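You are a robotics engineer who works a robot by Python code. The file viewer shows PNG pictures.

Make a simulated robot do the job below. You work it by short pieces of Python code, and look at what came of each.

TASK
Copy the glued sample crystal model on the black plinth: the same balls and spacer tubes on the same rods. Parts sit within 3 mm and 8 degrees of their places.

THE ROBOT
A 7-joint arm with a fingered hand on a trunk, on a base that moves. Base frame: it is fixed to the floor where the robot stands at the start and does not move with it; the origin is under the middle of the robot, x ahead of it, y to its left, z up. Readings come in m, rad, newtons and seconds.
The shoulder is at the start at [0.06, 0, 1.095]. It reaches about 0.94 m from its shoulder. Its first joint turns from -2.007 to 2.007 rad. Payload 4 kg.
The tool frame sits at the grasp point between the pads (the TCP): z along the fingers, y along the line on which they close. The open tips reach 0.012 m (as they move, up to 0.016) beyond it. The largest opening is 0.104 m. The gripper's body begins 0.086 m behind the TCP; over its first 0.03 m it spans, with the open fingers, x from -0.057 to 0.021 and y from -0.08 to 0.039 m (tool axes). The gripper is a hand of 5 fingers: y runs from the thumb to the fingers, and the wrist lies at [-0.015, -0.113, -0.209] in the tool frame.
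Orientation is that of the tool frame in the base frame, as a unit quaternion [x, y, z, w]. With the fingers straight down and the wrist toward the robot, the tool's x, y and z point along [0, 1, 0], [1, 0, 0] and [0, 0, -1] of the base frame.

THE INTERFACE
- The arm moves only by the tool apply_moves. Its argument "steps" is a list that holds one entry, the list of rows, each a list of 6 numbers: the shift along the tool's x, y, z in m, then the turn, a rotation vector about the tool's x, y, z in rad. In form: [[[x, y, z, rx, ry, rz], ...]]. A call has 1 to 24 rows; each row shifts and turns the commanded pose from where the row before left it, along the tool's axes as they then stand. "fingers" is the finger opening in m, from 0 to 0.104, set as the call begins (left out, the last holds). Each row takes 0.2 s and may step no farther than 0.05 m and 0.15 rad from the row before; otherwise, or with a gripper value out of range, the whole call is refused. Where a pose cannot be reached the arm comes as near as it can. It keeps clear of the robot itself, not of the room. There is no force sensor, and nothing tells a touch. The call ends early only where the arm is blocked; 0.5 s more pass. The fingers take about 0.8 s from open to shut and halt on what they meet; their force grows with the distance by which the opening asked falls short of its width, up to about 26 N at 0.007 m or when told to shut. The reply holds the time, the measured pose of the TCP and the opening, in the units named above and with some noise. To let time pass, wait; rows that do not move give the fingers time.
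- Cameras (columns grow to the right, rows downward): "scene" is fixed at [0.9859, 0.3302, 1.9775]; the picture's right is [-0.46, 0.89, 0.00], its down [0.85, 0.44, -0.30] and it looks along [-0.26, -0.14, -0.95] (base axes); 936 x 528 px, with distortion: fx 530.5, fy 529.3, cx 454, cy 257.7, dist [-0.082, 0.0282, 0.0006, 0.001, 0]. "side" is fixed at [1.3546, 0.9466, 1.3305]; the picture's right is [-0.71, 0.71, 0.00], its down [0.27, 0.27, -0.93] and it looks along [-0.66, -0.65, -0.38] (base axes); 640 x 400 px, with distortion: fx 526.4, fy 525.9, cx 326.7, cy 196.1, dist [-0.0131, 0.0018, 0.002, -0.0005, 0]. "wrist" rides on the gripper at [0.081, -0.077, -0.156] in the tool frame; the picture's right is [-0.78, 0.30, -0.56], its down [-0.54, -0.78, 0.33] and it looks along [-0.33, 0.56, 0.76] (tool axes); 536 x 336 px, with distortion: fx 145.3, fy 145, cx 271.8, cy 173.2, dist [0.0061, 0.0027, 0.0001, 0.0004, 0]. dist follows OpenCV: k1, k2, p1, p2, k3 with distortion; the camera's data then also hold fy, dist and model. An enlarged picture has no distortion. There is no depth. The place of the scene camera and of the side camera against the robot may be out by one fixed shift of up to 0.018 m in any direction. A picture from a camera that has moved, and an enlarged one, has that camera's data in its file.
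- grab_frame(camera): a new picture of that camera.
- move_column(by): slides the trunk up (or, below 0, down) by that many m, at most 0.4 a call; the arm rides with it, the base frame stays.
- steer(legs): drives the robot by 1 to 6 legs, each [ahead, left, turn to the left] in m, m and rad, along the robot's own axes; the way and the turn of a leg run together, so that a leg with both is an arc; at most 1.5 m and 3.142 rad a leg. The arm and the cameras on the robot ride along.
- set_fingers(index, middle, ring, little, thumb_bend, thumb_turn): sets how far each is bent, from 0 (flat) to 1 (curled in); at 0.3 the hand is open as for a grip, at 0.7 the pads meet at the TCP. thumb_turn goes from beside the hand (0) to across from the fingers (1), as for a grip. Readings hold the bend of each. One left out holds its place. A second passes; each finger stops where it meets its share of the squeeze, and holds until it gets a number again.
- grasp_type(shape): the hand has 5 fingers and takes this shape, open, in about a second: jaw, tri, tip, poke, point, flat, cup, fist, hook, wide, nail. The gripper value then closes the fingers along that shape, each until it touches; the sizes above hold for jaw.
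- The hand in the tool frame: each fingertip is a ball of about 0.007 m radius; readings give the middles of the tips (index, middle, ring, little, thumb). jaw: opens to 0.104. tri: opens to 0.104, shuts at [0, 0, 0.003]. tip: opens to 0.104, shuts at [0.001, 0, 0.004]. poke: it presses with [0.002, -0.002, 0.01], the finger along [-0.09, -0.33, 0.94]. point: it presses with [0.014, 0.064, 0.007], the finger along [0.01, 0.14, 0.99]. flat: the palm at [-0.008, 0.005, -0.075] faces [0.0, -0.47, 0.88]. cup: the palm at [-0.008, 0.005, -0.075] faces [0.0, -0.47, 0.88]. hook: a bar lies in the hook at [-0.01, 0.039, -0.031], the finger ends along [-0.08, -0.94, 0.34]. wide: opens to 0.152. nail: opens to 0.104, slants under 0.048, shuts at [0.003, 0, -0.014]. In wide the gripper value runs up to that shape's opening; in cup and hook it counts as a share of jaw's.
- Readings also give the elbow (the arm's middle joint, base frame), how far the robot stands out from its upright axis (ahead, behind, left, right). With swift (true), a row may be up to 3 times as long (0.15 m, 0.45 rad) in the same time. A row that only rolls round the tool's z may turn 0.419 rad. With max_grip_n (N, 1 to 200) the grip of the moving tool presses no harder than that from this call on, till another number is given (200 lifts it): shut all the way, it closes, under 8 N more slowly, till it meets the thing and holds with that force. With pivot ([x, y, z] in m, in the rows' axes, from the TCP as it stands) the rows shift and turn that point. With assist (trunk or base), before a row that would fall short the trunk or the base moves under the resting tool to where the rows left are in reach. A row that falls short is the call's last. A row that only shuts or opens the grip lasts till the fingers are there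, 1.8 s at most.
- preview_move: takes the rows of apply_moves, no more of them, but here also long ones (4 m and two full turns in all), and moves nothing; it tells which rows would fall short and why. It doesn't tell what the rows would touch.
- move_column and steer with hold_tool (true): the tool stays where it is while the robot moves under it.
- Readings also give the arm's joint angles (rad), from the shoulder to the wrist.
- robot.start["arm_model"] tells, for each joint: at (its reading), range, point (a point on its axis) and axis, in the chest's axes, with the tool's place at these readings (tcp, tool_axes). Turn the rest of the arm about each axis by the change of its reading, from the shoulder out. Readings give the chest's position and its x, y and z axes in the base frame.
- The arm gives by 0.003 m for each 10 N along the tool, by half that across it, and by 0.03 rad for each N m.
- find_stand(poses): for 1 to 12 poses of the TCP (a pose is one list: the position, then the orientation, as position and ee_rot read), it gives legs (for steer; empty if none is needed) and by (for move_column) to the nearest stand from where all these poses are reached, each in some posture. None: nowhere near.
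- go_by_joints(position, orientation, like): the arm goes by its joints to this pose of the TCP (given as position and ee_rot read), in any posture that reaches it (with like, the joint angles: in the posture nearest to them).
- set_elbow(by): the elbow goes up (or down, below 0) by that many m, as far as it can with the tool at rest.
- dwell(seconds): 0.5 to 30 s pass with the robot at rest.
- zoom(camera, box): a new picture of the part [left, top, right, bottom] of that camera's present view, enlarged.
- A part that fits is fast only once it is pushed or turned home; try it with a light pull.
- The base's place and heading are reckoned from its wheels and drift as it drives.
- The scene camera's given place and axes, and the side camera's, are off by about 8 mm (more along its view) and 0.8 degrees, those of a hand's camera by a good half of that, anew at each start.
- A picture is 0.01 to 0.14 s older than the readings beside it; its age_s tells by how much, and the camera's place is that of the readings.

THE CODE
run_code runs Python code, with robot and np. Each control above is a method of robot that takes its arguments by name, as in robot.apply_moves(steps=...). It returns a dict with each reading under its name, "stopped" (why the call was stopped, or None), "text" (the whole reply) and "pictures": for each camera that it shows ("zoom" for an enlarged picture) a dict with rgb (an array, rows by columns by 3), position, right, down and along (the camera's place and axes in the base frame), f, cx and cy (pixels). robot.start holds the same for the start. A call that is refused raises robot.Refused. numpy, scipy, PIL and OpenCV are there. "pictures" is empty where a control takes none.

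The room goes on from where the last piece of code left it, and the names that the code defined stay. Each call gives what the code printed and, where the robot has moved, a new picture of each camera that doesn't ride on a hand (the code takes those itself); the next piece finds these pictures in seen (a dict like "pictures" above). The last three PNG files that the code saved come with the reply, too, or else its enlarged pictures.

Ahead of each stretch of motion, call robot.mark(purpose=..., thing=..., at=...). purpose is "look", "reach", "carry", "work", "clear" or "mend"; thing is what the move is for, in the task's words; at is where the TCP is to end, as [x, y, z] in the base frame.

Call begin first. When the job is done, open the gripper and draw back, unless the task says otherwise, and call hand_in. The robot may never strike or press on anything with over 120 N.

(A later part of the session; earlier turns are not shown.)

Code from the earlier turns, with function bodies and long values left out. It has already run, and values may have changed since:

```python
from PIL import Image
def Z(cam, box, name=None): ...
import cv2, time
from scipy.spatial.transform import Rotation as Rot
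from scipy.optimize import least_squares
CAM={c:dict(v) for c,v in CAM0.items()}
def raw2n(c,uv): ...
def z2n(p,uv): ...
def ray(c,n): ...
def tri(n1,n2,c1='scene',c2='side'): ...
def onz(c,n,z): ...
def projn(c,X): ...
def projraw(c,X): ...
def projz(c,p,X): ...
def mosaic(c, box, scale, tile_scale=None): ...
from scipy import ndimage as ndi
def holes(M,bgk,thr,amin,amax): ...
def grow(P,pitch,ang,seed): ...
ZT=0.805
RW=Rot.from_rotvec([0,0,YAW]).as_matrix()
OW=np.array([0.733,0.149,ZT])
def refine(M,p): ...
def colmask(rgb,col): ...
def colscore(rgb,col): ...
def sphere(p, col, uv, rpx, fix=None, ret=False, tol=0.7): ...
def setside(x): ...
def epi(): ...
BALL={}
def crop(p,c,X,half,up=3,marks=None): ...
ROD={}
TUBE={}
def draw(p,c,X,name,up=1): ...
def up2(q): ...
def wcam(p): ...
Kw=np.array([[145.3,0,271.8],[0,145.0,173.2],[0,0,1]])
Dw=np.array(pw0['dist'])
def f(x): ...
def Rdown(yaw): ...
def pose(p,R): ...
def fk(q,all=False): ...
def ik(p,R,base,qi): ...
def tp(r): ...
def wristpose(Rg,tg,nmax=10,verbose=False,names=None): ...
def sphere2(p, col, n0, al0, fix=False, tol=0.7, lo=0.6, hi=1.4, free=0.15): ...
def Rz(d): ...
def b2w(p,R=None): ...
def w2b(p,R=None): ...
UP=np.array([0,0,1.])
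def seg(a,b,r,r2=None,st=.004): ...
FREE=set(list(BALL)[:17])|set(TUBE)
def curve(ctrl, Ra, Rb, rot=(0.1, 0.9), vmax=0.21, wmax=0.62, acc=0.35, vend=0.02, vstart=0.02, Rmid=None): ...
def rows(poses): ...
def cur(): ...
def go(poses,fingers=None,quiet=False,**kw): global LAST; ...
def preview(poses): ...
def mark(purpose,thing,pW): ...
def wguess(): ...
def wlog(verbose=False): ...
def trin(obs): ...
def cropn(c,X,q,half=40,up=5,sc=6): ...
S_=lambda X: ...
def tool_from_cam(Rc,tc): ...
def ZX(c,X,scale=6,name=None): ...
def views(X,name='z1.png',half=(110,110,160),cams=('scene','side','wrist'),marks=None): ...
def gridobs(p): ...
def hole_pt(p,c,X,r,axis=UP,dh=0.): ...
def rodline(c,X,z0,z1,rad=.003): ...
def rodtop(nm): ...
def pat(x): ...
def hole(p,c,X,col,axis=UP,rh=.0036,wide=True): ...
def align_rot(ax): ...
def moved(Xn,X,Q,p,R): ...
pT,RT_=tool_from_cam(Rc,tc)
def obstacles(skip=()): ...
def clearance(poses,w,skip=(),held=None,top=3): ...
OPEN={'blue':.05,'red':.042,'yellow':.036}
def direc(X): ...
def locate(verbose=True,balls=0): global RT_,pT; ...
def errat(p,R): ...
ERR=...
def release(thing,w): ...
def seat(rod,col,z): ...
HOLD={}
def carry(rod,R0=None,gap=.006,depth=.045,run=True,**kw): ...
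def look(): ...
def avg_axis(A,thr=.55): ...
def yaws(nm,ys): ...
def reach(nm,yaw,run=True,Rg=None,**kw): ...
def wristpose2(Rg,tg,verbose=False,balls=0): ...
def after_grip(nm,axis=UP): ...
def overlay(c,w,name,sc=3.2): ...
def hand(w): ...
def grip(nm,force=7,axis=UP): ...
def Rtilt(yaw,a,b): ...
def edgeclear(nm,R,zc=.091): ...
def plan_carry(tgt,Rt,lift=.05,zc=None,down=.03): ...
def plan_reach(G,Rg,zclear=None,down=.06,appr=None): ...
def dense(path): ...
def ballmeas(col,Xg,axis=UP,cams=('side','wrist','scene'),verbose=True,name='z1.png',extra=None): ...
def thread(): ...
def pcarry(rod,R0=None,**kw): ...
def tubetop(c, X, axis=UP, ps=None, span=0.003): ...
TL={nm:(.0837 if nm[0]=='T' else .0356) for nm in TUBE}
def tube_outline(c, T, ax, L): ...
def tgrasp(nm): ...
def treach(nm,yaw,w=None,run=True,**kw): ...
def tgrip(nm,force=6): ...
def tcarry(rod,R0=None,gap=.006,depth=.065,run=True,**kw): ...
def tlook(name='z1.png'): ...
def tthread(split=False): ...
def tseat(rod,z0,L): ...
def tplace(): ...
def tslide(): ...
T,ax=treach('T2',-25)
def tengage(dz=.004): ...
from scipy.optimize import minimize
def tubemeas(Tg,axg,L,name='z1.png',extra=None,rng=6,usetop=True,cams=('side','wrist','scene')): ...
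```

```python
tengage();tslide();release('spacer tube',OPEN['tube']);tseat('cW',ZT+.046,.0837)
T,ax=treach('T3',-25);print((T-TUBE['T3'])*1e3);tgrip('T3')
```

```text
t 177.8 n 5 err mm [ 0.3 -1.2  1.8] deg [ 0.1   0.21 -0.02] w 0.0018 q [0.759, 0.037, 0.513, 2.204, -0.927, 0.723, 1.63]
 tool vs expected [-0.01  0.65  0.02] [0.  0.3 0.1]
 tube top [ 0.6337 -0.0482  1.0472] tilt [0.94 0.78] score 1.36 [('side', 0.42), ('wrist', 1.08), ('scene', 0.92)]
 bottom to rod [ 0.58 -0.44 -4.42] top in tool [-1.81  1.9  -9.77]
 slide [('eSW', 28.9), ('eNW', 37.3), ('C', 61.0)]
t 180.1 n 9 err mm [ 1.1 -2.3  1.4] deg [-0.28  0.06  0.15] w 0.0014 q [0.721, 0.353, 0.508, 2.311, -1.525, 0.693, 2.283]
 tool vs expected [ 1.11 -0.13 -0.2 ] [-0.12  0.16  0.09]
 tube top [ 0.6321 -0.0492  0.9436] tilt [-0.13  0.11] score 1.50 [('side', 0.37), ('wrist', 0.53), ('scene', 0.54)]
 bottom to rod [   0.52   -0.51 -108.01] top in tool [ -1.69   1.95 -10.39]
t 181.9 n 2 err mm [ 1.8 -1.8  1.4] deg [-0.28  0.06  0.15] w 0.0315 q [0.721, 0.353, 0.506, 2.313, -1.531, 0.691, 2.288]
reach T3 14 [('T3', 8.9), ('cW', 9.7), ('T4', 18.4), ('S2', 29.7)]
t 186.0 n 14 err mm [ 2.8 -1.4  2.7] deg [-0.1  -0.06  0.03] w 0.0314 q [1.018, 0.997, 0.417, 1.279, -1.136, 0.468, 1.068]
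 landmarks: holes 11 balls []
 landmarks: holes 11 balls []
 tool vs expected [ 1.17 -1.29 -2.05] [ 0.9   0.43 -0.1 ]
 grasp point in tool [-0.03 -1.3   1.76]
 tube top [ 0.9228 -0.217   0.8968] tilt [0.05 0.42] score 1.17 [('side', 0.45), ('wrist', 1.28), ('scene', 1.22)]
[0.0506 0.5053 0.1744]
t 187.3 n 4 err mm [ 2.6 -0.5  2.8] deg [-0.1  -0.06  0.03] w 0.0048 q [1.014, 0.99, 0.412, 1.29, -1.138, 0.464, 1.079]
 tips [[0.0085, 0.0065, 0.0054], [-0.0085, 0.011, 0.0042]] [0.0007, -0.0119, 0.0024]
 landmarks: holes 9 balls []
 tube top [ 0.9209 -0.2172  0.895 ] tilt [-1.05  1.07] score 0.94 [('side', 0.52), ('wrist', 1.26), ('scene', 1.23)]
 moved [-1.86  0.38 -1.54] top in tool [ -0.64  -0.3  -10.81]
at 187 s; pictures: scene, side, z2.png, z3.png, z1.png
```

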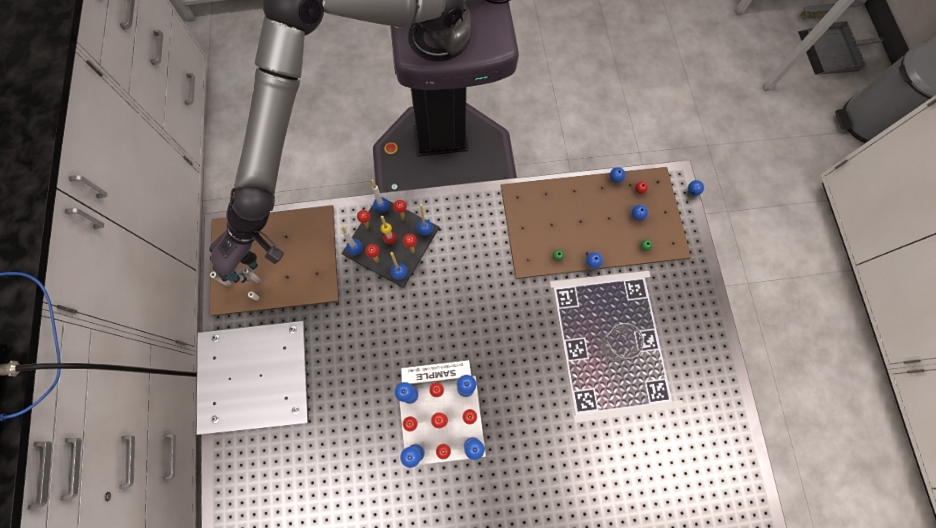

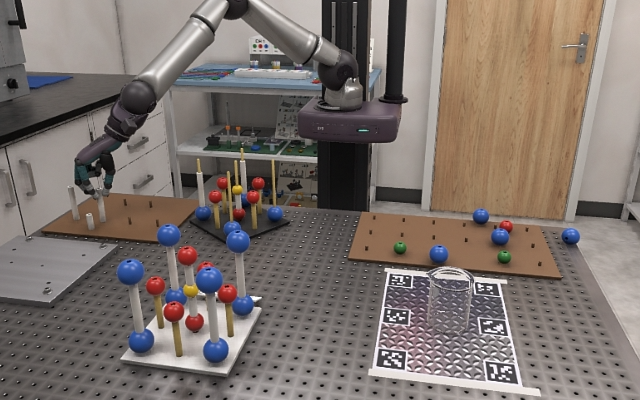

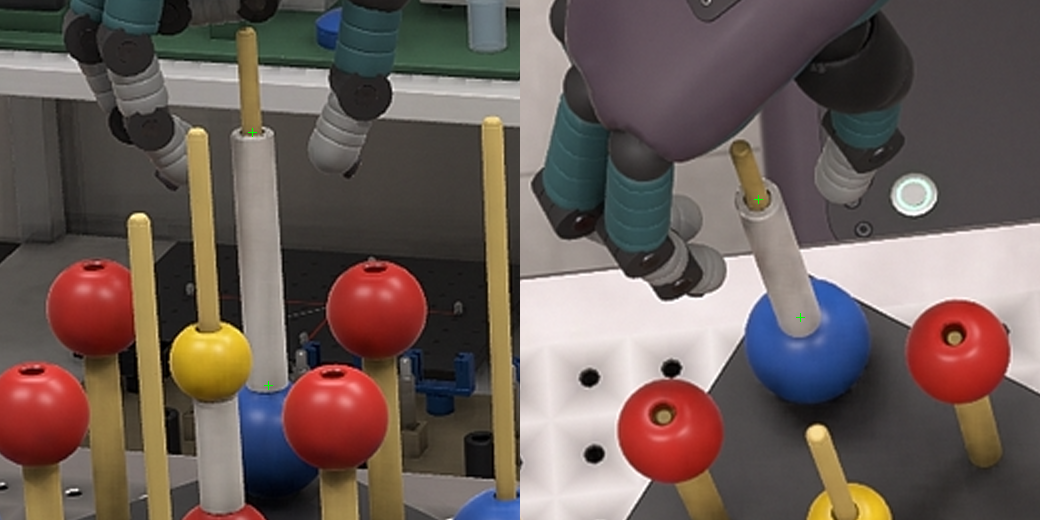

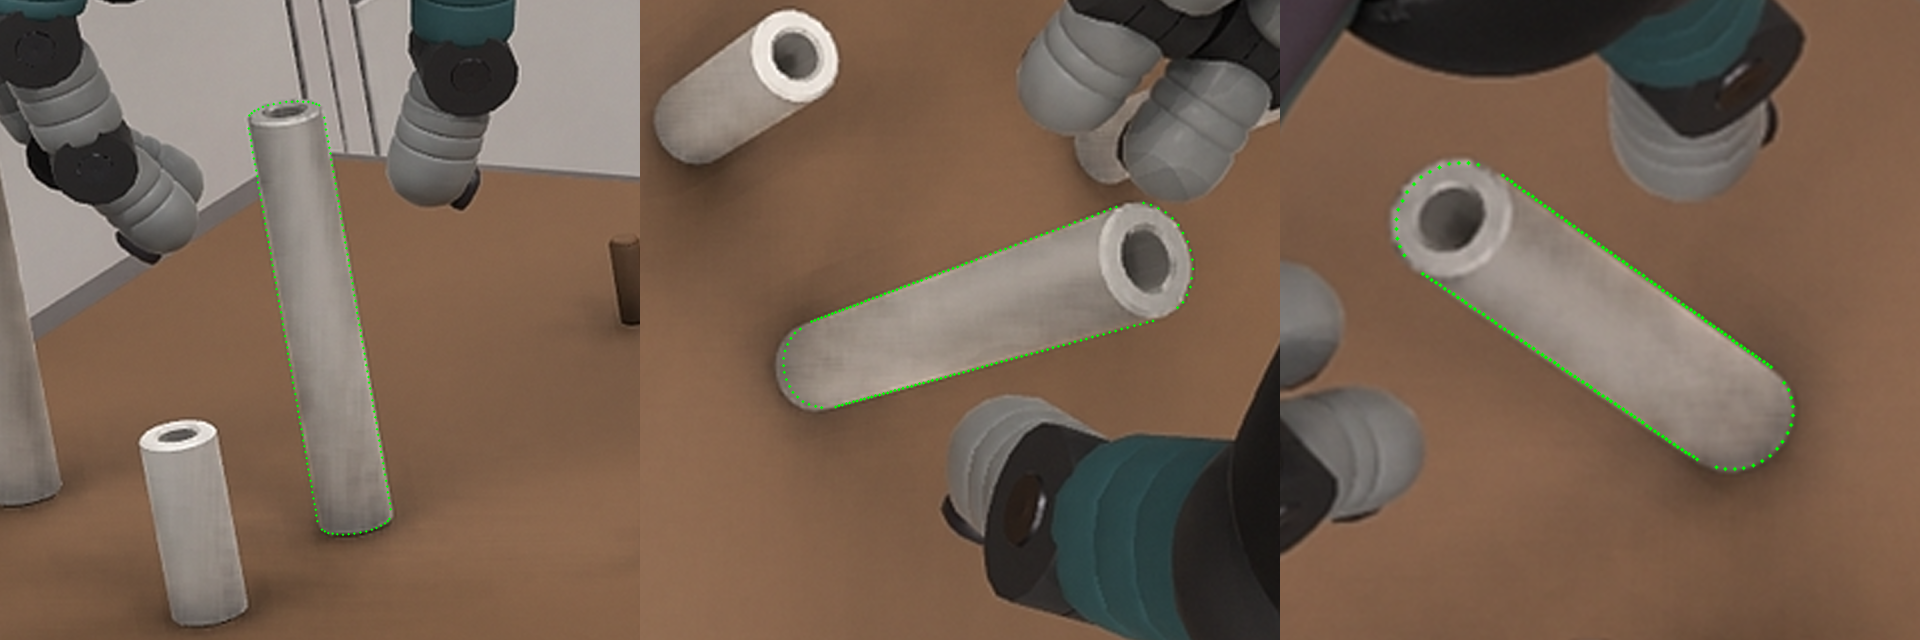

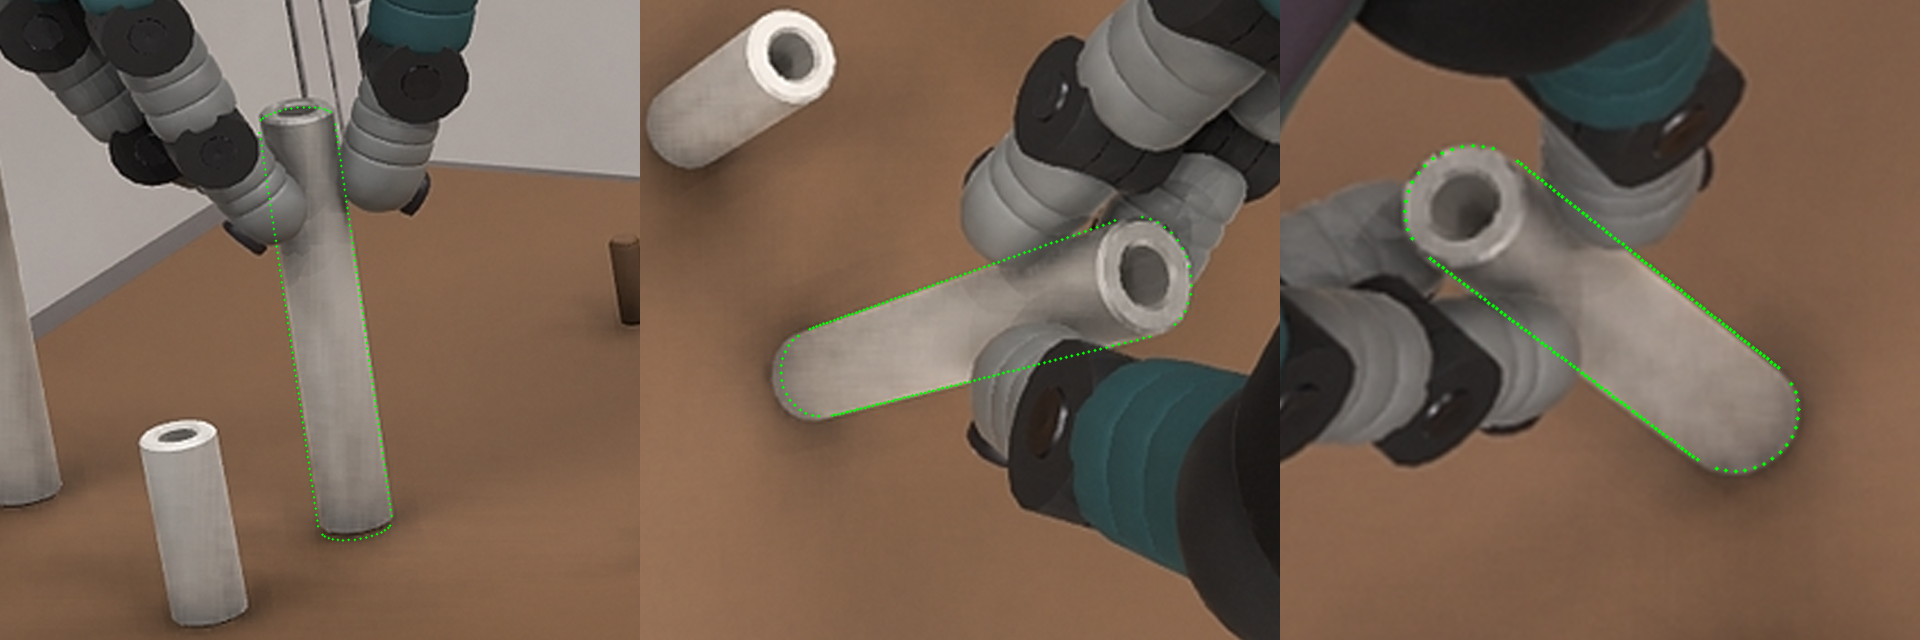

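```python
ERR.pop();ERR.pop()
def wristpose2(Rg,tg,verbose=False,balls=0):
    Rg=Rot.from_rotvec(np.radians([0,.1,.1])).as_matrix()@Rg if False else Rg
    CAM['wrist']=dict(R=Rg,t=tg,K=Kw,dist=Dw);bo={};ex=[]
    ps=[Z('wrist',b) for b in ([40,20,250,150],[40,150,250,280],[170,60,380,190],[150,170,360,300])]
    few=len(sum([gridobs(p) for p in ps],[]))<30
    if few: balls=8
    if few:
        for nm in FREE:
            if nm in TUBE:
                Y=(TUBE[nm]-tg)@Rg;u,v=projraw('wrist',TUBE[nm])[0]
                if Y[2]>.05 and 30<u<330 and 30<v<310:
                    n,s=tubetop('wrist',TUBE[nm],span=.004)
                    if s>1.05: ex.append((TUBE[nm],n))
    if balls:
        try: _,_,bo=wristpose(Rg,tg,balls)
        except Exception as e: pass
        if len(bo)<4: CAM['wrist'].update(R=Rg,t=tg)
    R,t=CAM['wrist']['R'],CAM['wrist']['t']
    for it in range(2):
        go_=sum([gridobs(p) for p in ps],[])
        if len(go_)+len(bo)+len(ex)<1: print(' ! no landmarks');CAM['wrist'].update(R=Rg,t=tg);return Rg,tg
        X=np.array([o[0] for o in go_]+[BALL[nm] for nm in bo]+[a for a,b in ex]);n=np.array([o[1] for o in go_]+[s['n'] for s in bo.values()]+[b for a,b in ex]);wt=np.r_[np.ones(len(go_))*(.4 if few else 1),2*np.ones(len(bo)),1.5*np.ones(len(ex))]
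        D=np.c_[n,np.ones(len(n))];D/=np.linalg.norm(D,axis=1)[:,None]
        def f(x):
            Y=(X-tg-x[3:])@(Rot.from_rotvec(x[:3]).as_matrix()@Rg);return np.r_[((Y/np.linalg.norm(Y,axis=1)[:,None]-D)*1000*wt[:,None]).ravel(),np.tile(np.r_[x[:3]*170,x[3:]*400]/5,25)]
        s=least_squares(f,np.r_[Rot.from_matrix(R@Rg.T).as_rotvec(),t-tg],loss='soft_l1',f_scale=.4);R=Rot.from_rotvec(s.x[:3]).as_matrix()@Rg;t=tg+s.x[3:];CAM['wrist'].update(R=R,t=t)
    if verbose or few: print(' landmarks: holes',len(go_),'balls',list(bo),'tubes',len(ex))
    return R,t
locate();T,ax=tubemeas(TUBE['T3']+[-.0015,.001,.0005],UP,TL['T3']);HOLD.update(top=(T-pT)@RT_,ax=cur()[1].T@ax);print(HOLD['top'])
tcarry('cE',depth=.108,lift=.16,down=.03,gap=.007)
```

```text
landmarks: holes 9 balls [] tubes 1
 tool vs expected [ 0.1  -0.01  0.68] [ 0.15  0.28 -0.11]
 tube top [ 0.9213 -0.2165  0.8971] tilt [-0.82  0.95] score 1.17 [('side', 0.48), ('wrist', 1.25), ('scene', 1.21)]
[-0.001  -0.0001 -0.01  ]
carry cE 15 [('cE', 4.0), ('S2', 29.5), ('table', 42.3), ('T4', 42.6)] [('eSE', 33.7), ('eNE', 33.9), ('C', 34.1)]
t 191.6 n 15 err mm [ 2.2 -1.4  1.9] deg [ 0.04 -0.07  0.14] w 0.0028 q [0.597, 0.478, 0.62, 1.667, -1.021, 1.042, 1.689]
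 tool vs expected [ 1.32  0.02 -0.11] [0.01 0.07 0.22]
 tube top [0.7575 0.0681 1.0583] tilt [ 1.41 -0.78] score 1.72 [('side', 0.86), ('wrist', 1.11), ('scene', 1.33)]
 bottom to rod [1.04 0.68 6.68] top in tool [-0.35  1.62 -9.81]
at 192 s; pictures: scene, side, z1.png
```

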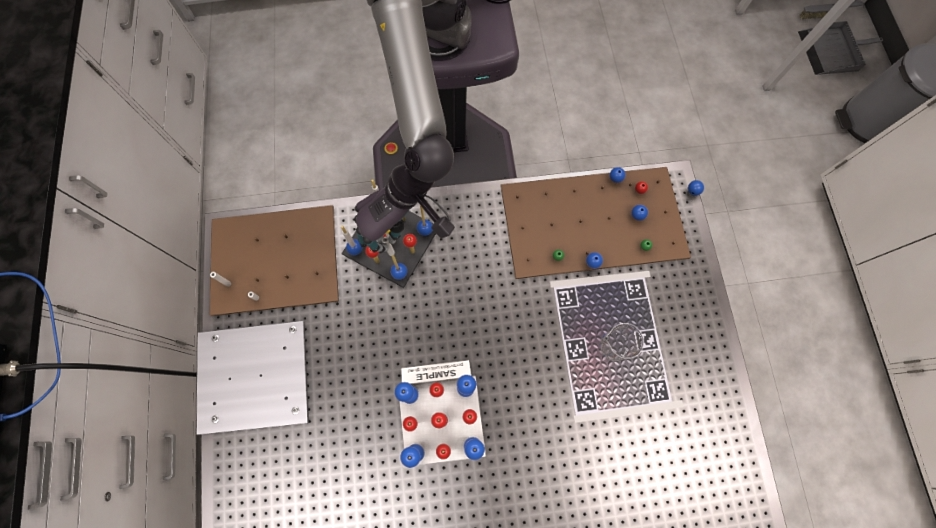

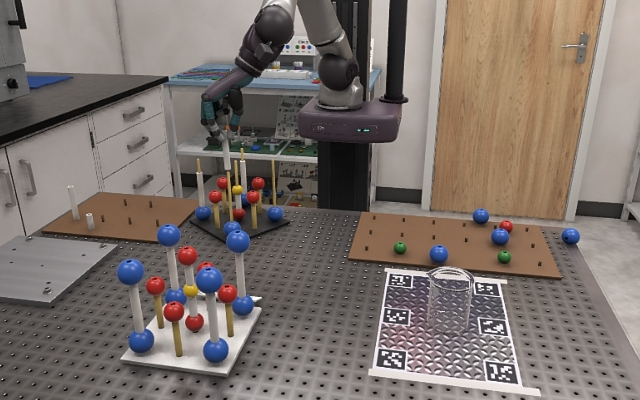

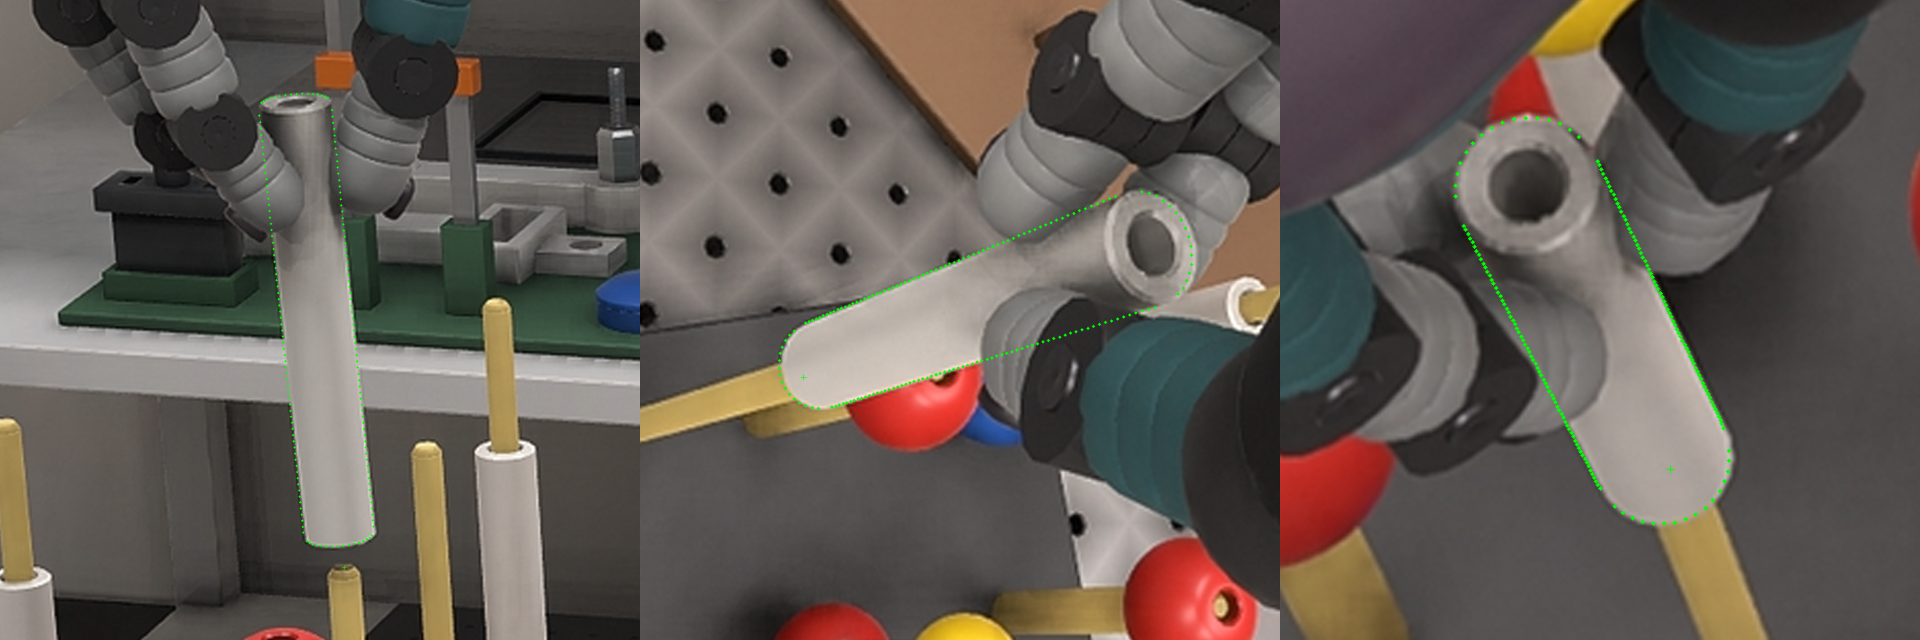

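```python
for z in (0,.9): print(z,(onz('scene',raw2n('scene',[[205,100],[200,300]] if z==0 else [[70,100],[45,300]]),z)-OW)@RW,(TUBE['T4']-OW)@RW)
tengage();tslide();release('spacer tube',OPEN['tube']);tseat('cE',ZT+.046,.0837)
T,ax=treach('T4',-28);print((T-TUBE['T4'])*1e3);tgrip('T4')
```

```text
0 [[-1.168  -0.9449 -0.805 ]
 [-0.2465 -0.936  -0.805 ]] [-0.0494 -0.4798  0.0915]
0.9 [[-0.5519 -0.8621  0.095 ]
 [-0.0344 -0.8617  0.095 ]] [-0.0494 -0.4798  0.0915]
t 193.0 n 5 err mm [ 1.6 -0.7  3.3] deg [-0.01  0.03  0.14] w 0.0028 q [0.59, 0.487, 0.609, 1.686, -1.037, 1.025, 1.714]
 tool vs expected [-0.03 -0.19  0.73] [-0.05  0.07  0.24]
 tube top [0.756  0.0667 1.0486] tilt [ 1.19 -1.  ] score 1.83 [('side', 0.91), ('wrist', 1.1), ('scene', 1.33)]
 bottom to rod [-0.19 -0.34 -3.  ] top in tool [ -0.66   2.04 -10.08]
 slide [('eNE', 32.4), ('C', 32.9), ('eSE', 34.1)]
t 195.4 n 9 err mm [ 2.9 -0.7  3.6] deg [ 0.06 -0.    0.39] w 0.0025 q [0.483, 0.672, 0.494, 1.768, -1.286, 0.909, 2.019]
 tool vs expected [ 1.24 -0.1   0.18] [-0.13  0.15  0.25]
 tube top [0.7547 0.0687 0.943 ] tilt [-0.02  0.11] score 1.82 [('side', 0.9), ('wrist', 0.88), ('scene', 0.92)]
 bottom to rod [   0.36    0.01 -108.6 ] top in tool [-0.92  1.75 -9.62]
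t 196.9 n 2 err mm [ 2.8 -0.6  3.5] deg [-0.19 -0.01  0.13] w 0.0306 q [0.483, 0.672, 0.494, 1.768, -1.286, 0.909, 2.019]
reach T4 16 [('T4', 8.9), ('cE', 9.2), ('C', 34.2), ('eNE', 36.5)]
t 201.3 n 16 err mm [ 3.3 -1.2  2.2] deg [-0.13 -0.22  0.04] w 0.0306 q [1.089, 1.15, 0.522, 1.009, -1.08, 0.578, 0.869]
 landmarks: holes 2 balls [] tubes 2
 tool vs expected [ 0.46 -0.35 -0.51] [-0.17  0.13 -0.31]
 grasp point in tool [-0.58 -0.28  3.29]
 tube top [ 0.9622 -0.2756  0.8966] tilt [0.2  0.13] score 1.20 [('side', 0.48), ('wrist', 1.08), ('scene', 1.26)]
[ 0.1007 -0.1019  0.0931]
t 203.3 n 4 err mm [ 1.7 -1.6  2. ] deg [-0.1  -0.06  0.04] w 0.0024 q [1.089, 1.148, 0.52, 1.014, -1.08, 0.576, 0.871]
 tips [[0.0094, 0.0073, 0.0045], [-0.0089, 0.0097, 0.0032]] [0.0009, -0.0086, 0.0028]
 landmarks: holes 1 balls [] tubes 1
 landmarks: holes 2 balls [] tubes 1
 tube top [ 0.964  -0.2792  0.8944] tilt [ 1.32 -1.88] score 0.93 [('side', 0.46), ('wrist', 1.0), ('scene', 1.19)]
 moved [ 1.91 -3.71 -2.11] top in tool [ -2.3    3.27 -11.  ]
at 203 s; pictures: scene, side, z2.png, z3.png, z1.png
```

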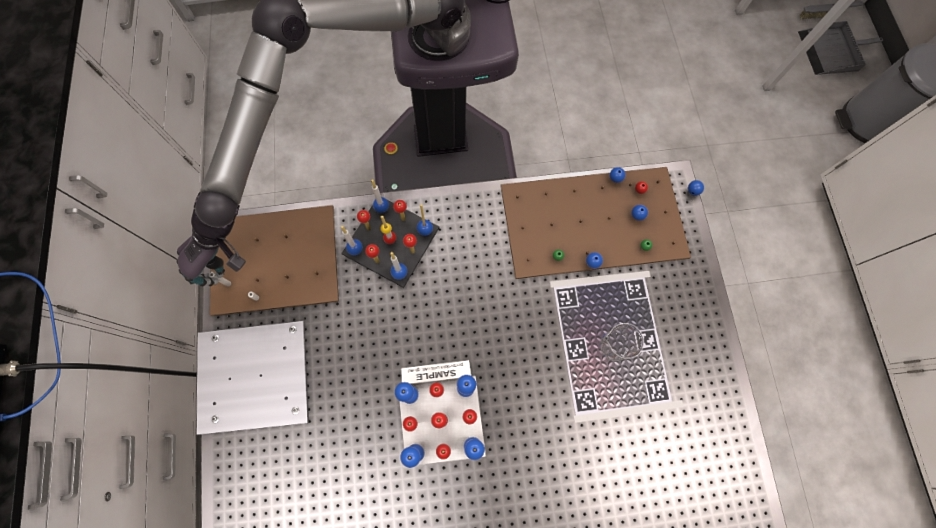

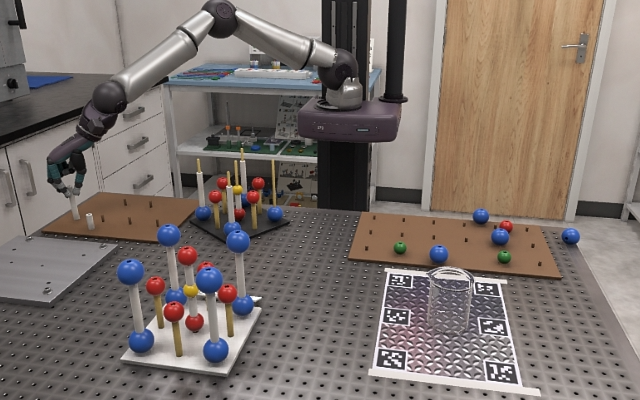

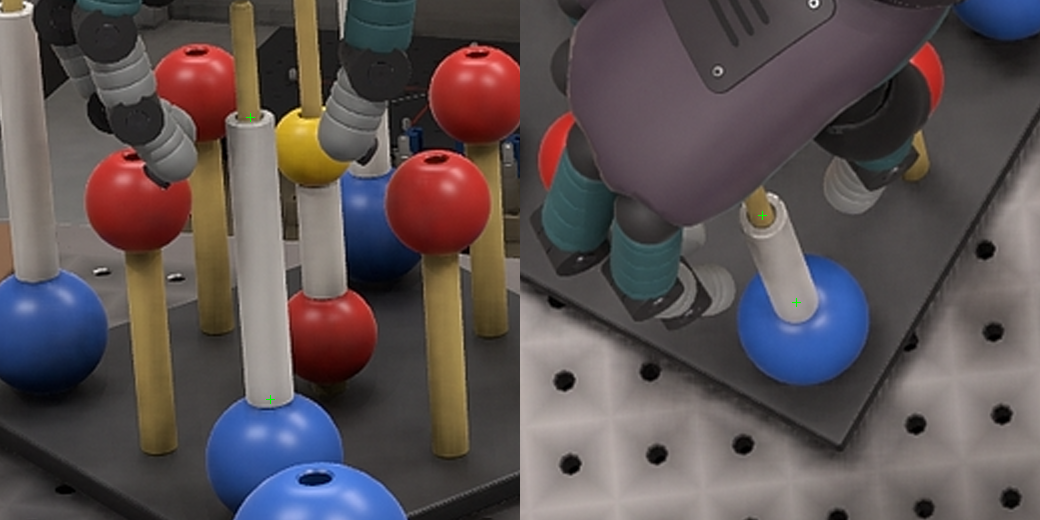

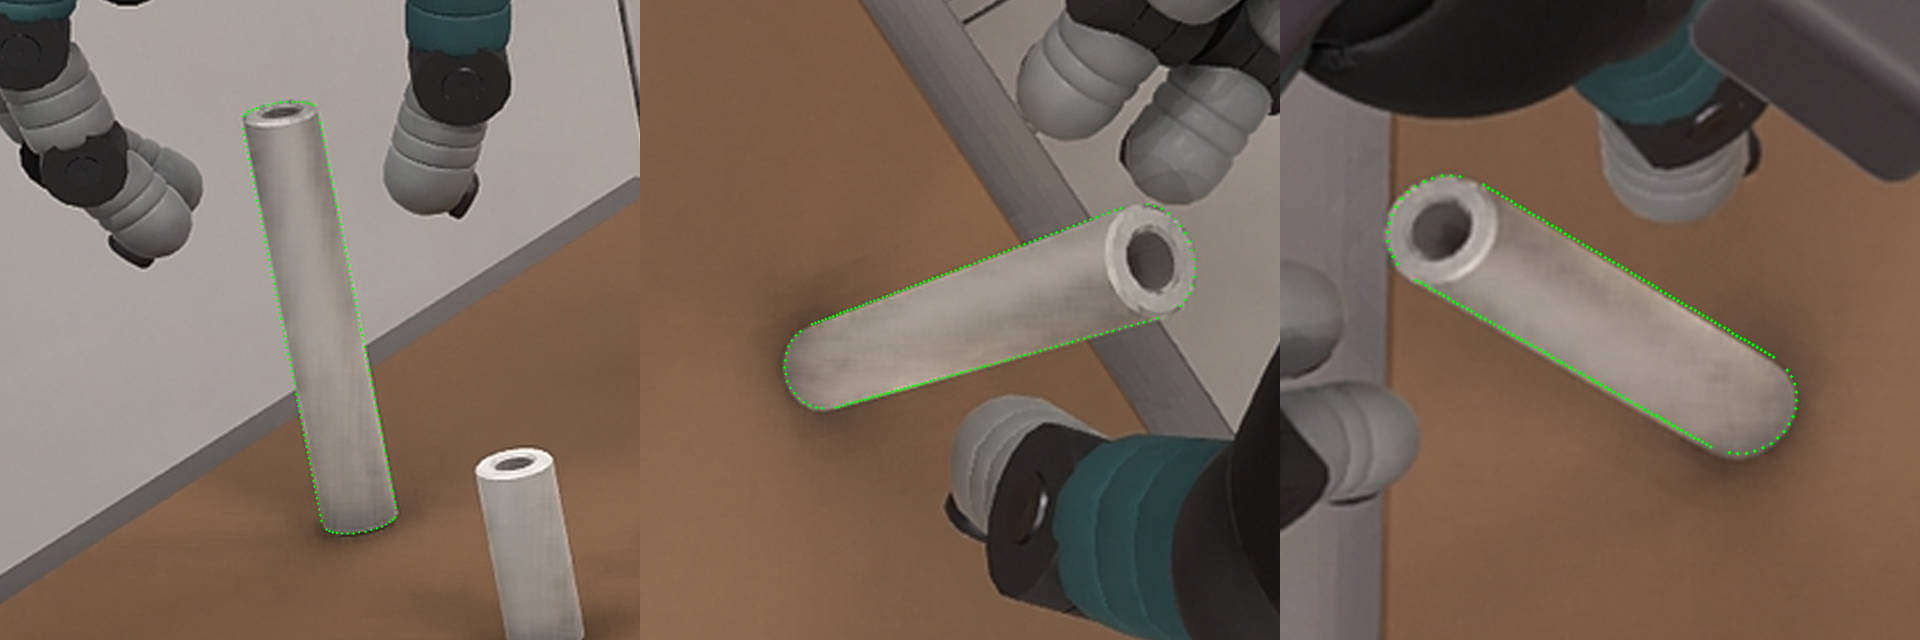

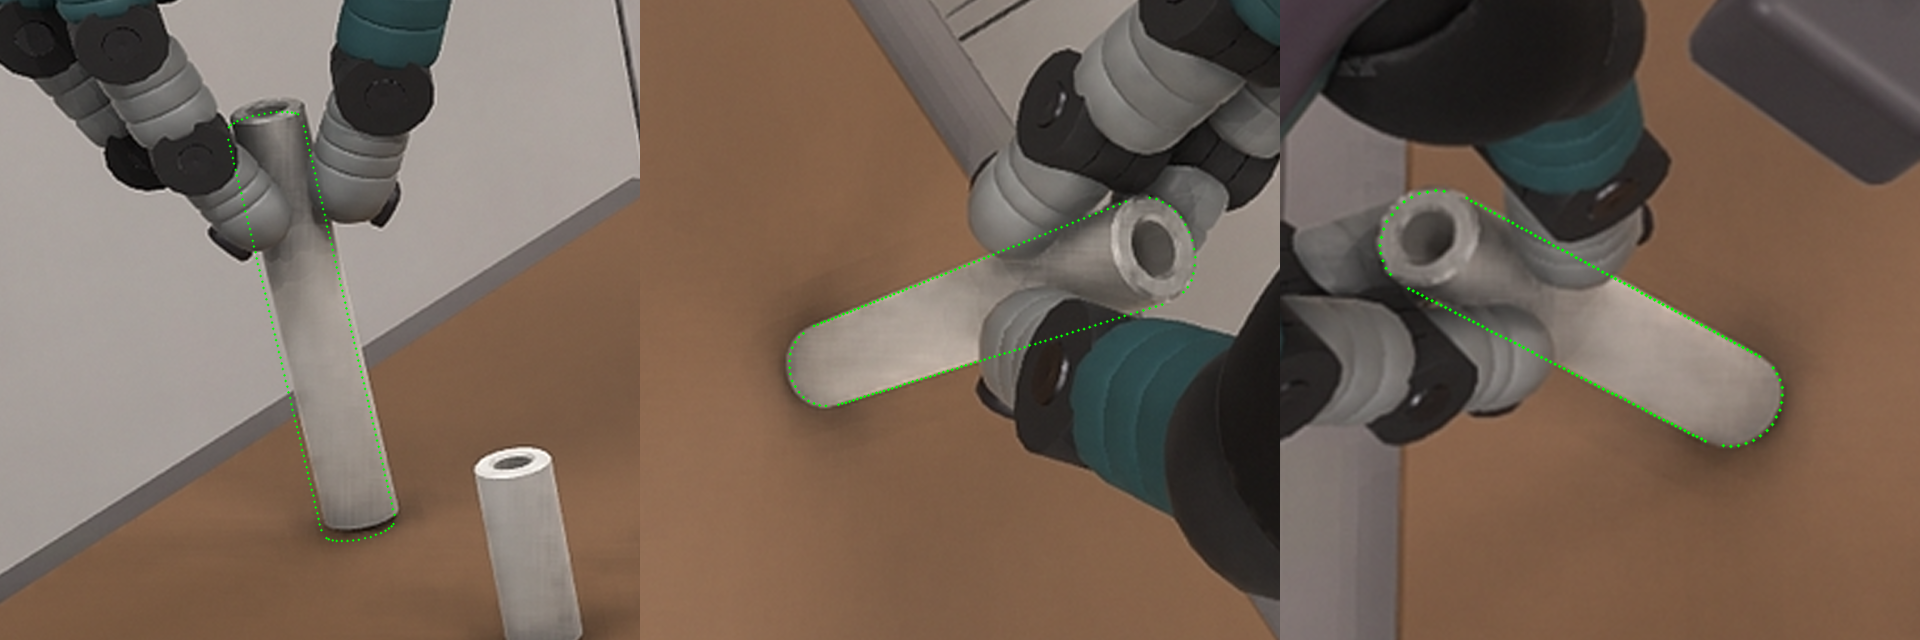

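```python
ERR.pop();HOLD['top']=np.array([-.0012,.0025,-.0106])
tcarry('cN',depth=.108,lift=.17,down=.035,gap=.008)
```

```text
carry cN 19 [('cN', 5.0), ('table', 41.5), ('cS', 46.1), ('C', 48.9)] [('C', 23.0), ('eNE', 29.2), ('eNW', 34.5)]
t 208.3 n 19 err mm [ 3.2 -1.3  2.7] deg [0.09 0.08 0.14] w 0.0034 q [0.677, 0.25, 0.855, 2.007, -1.011, 1.101, 1.918]
 tool vs expected [0.77 0.15 0.44] [ 0.01 -0.01  0.04]
 tube top [0.6354 0.0716 1.0618] tilt [ 0.22 -0.12] score 1.54 [('side', 0.96), ('wrist', 1.1), ('scene', 1.46)]
 bottom to rod [ 0.66  0.6  10.17] top in tool [ -0.86   2.57 -12.33]
at 208 s; pictures: scene, side, z1.png
```

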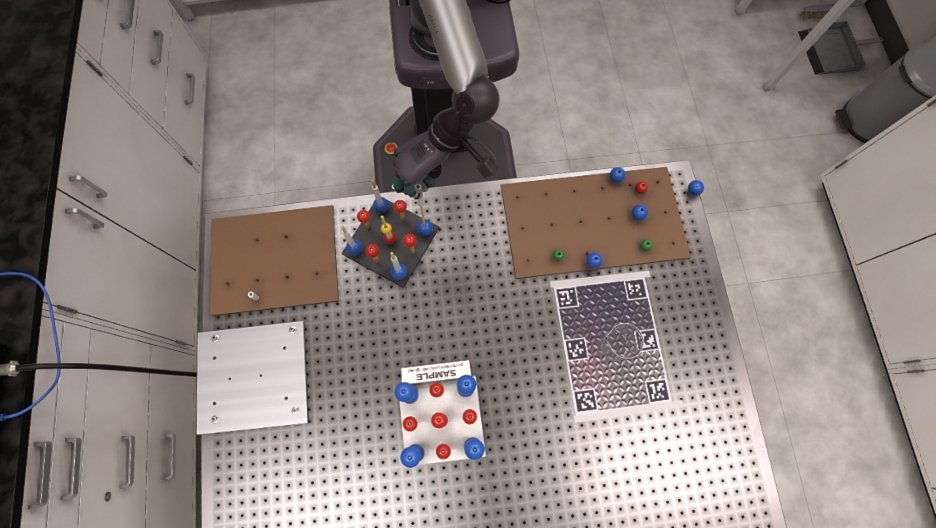

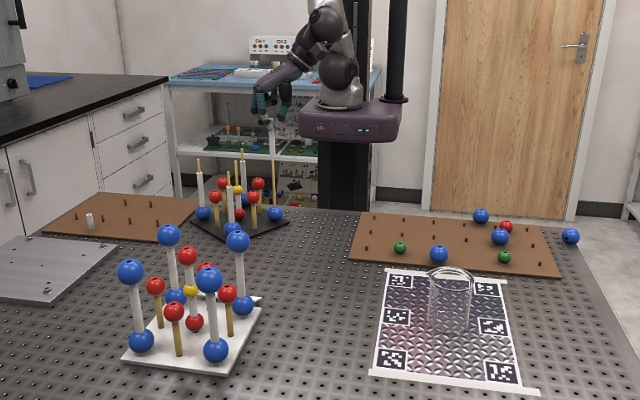

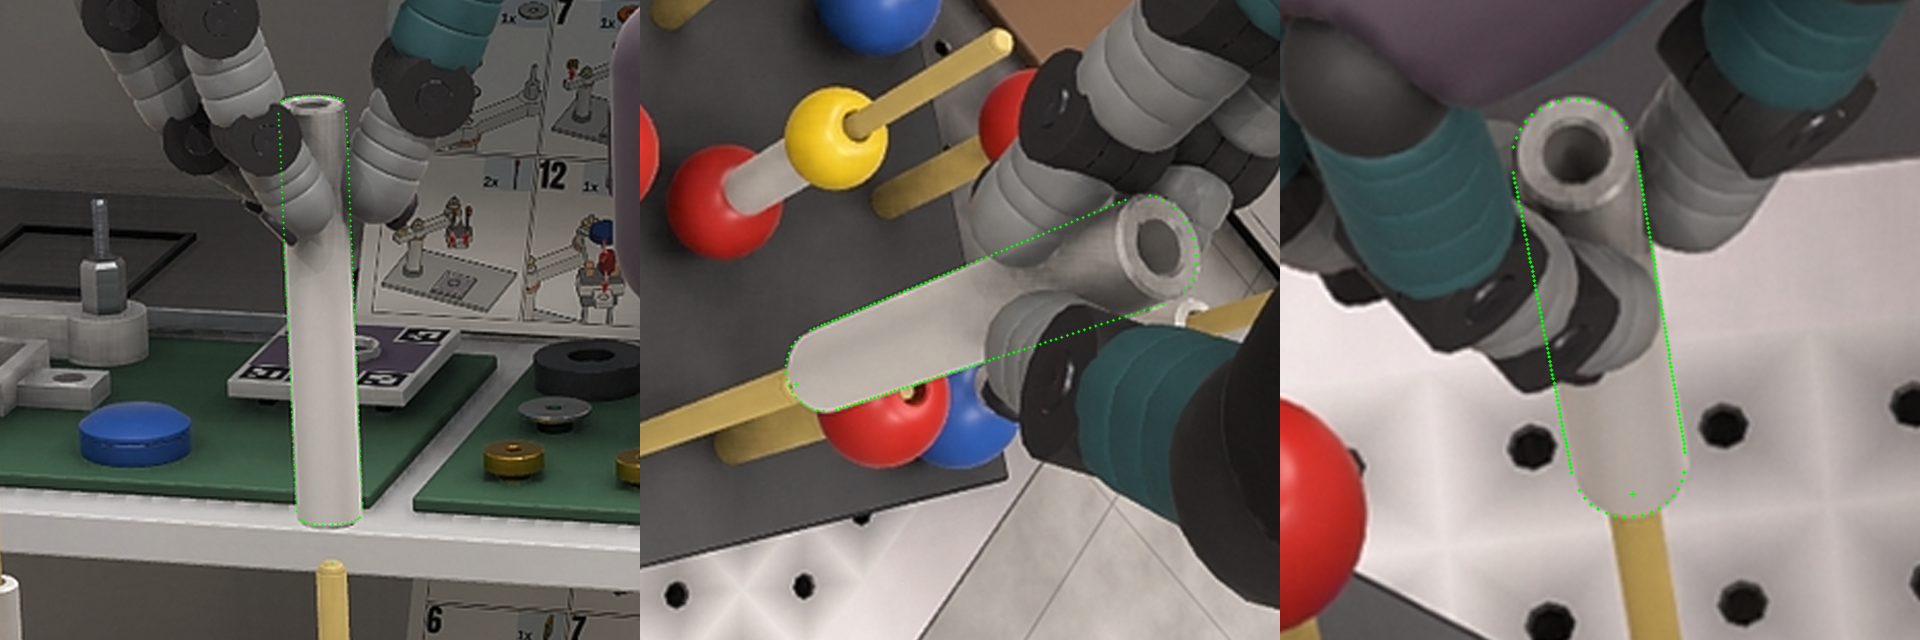

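```python
tengage();tslide();release('spacer tube',OPEN['tube']);tseat('cN',ZT+.046,.0837)
T,ax=treach('S2',-28);print((T-TUBE['S2'])*1e3);tgrip('S2')
```

```text
t 209.7 n 5 err mm [ 1.7 -1.1  1.1] deg [0.09 0.08 0.14] w 0.0034 q [0.656, 0.278, 0.84, 2.032, -1.047, 1.087, 1.969]
 tool vs expected [-0.35 -0.03  0.05] [-0.01  0.01  0.04]
 tube top [0.6338 0.0705 1.0471] tilt [-0.25 -0.26] score 1.65 [('side', 1.05), ('wrist', 1.14), ('scene', 1.44)]
 bottom to rod [-0.17 -0.3  -4.53] top in tool [ -1.18   2.74 -12.08]
 slide [('C', 23.0), ('eNE', 28.2), ('eNW', 33.5)]
t 212.0 n 9 err mm [ 2.7 -1.2  1.4] deg [-0.07  0.13  0.03] w 0.0022 q [0.513, 0.552, 0.705, 2.098, -1.346, 1.044, 2.311]
 tool vs expected [0.54 0.33 0.95] [-0.09  0.23  0.05]
 tube top [0.6341 0.0712 0.9442] tilt [-0.28  0.46] score 1.79 [('side', 0.8), ('wrist', 0.92), ('scene', 0.81)]
 bottom to rod [   0.13   -0.6  -107.46] top in tool [ -1.43   2.33 -12.03]
t 213.4 n 2 err mm [ 1.3 -1.2  1.2] deg [-0.07  0.13  0.03] w 0.0319 q [0.513, 0.552, 0.703, 2.098, -1.347, 1.042, 2.313]
reach S2 17 [('S2', 9.0), ('cN', 9.1), ('table', 24.6), ('C', 24.8)]
t 218.2 n 17 err mm [ 2.8 -1.9  2.1] deg [-0.08  0.35  0.04] w 0.0318 q [0.991, 1.192, 0.536, 1.087, -1.312, 0.592, 1.176]
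 landmarks: holes 6 balls [] tubes 1
 tool vs expected [-0.03 -0.76  0.32] [-0.06  0.03  0.02]
 grasp point in tool [ 0.   -0.05  4.11]
 tube top [ 0.9588 -0.1977  0.8489] tilt [-0.15  0.13] score 1.24 [('side', 0.97), ('wrist', 1.34), ('scene', 1.32)]
[-0.0431  0.1264  0.1205]
t 220.6 n 4 err mm [ 2.1 -0.6  1.6] deg [-0.08  0.35  0.04] w 0.004 q [0.986, 1.192, 0.534, 1.087, -1.312, 0.593, 1.18]
 tips [[0.0092, 0.006, 0.0045], [-0.0091, 0.0083, 0.0039]] [-0.0002, -0.0119, 0.0034]
 landmarks: holes 6 balls [] tubes 0
 tube top [ 0.959  -0.1973  0.8495] tilt [ 1.71 -0.25] score 0.96 [('side', 0.79), ('wrist', 1.15), ('scene', 1.18)]
 moved [0.12 0.54 0.68] top in tool [-1.02  0.35 -8.19]
at 221 s; pictures: scene, side, z2.png, z3.png, z1.png
```

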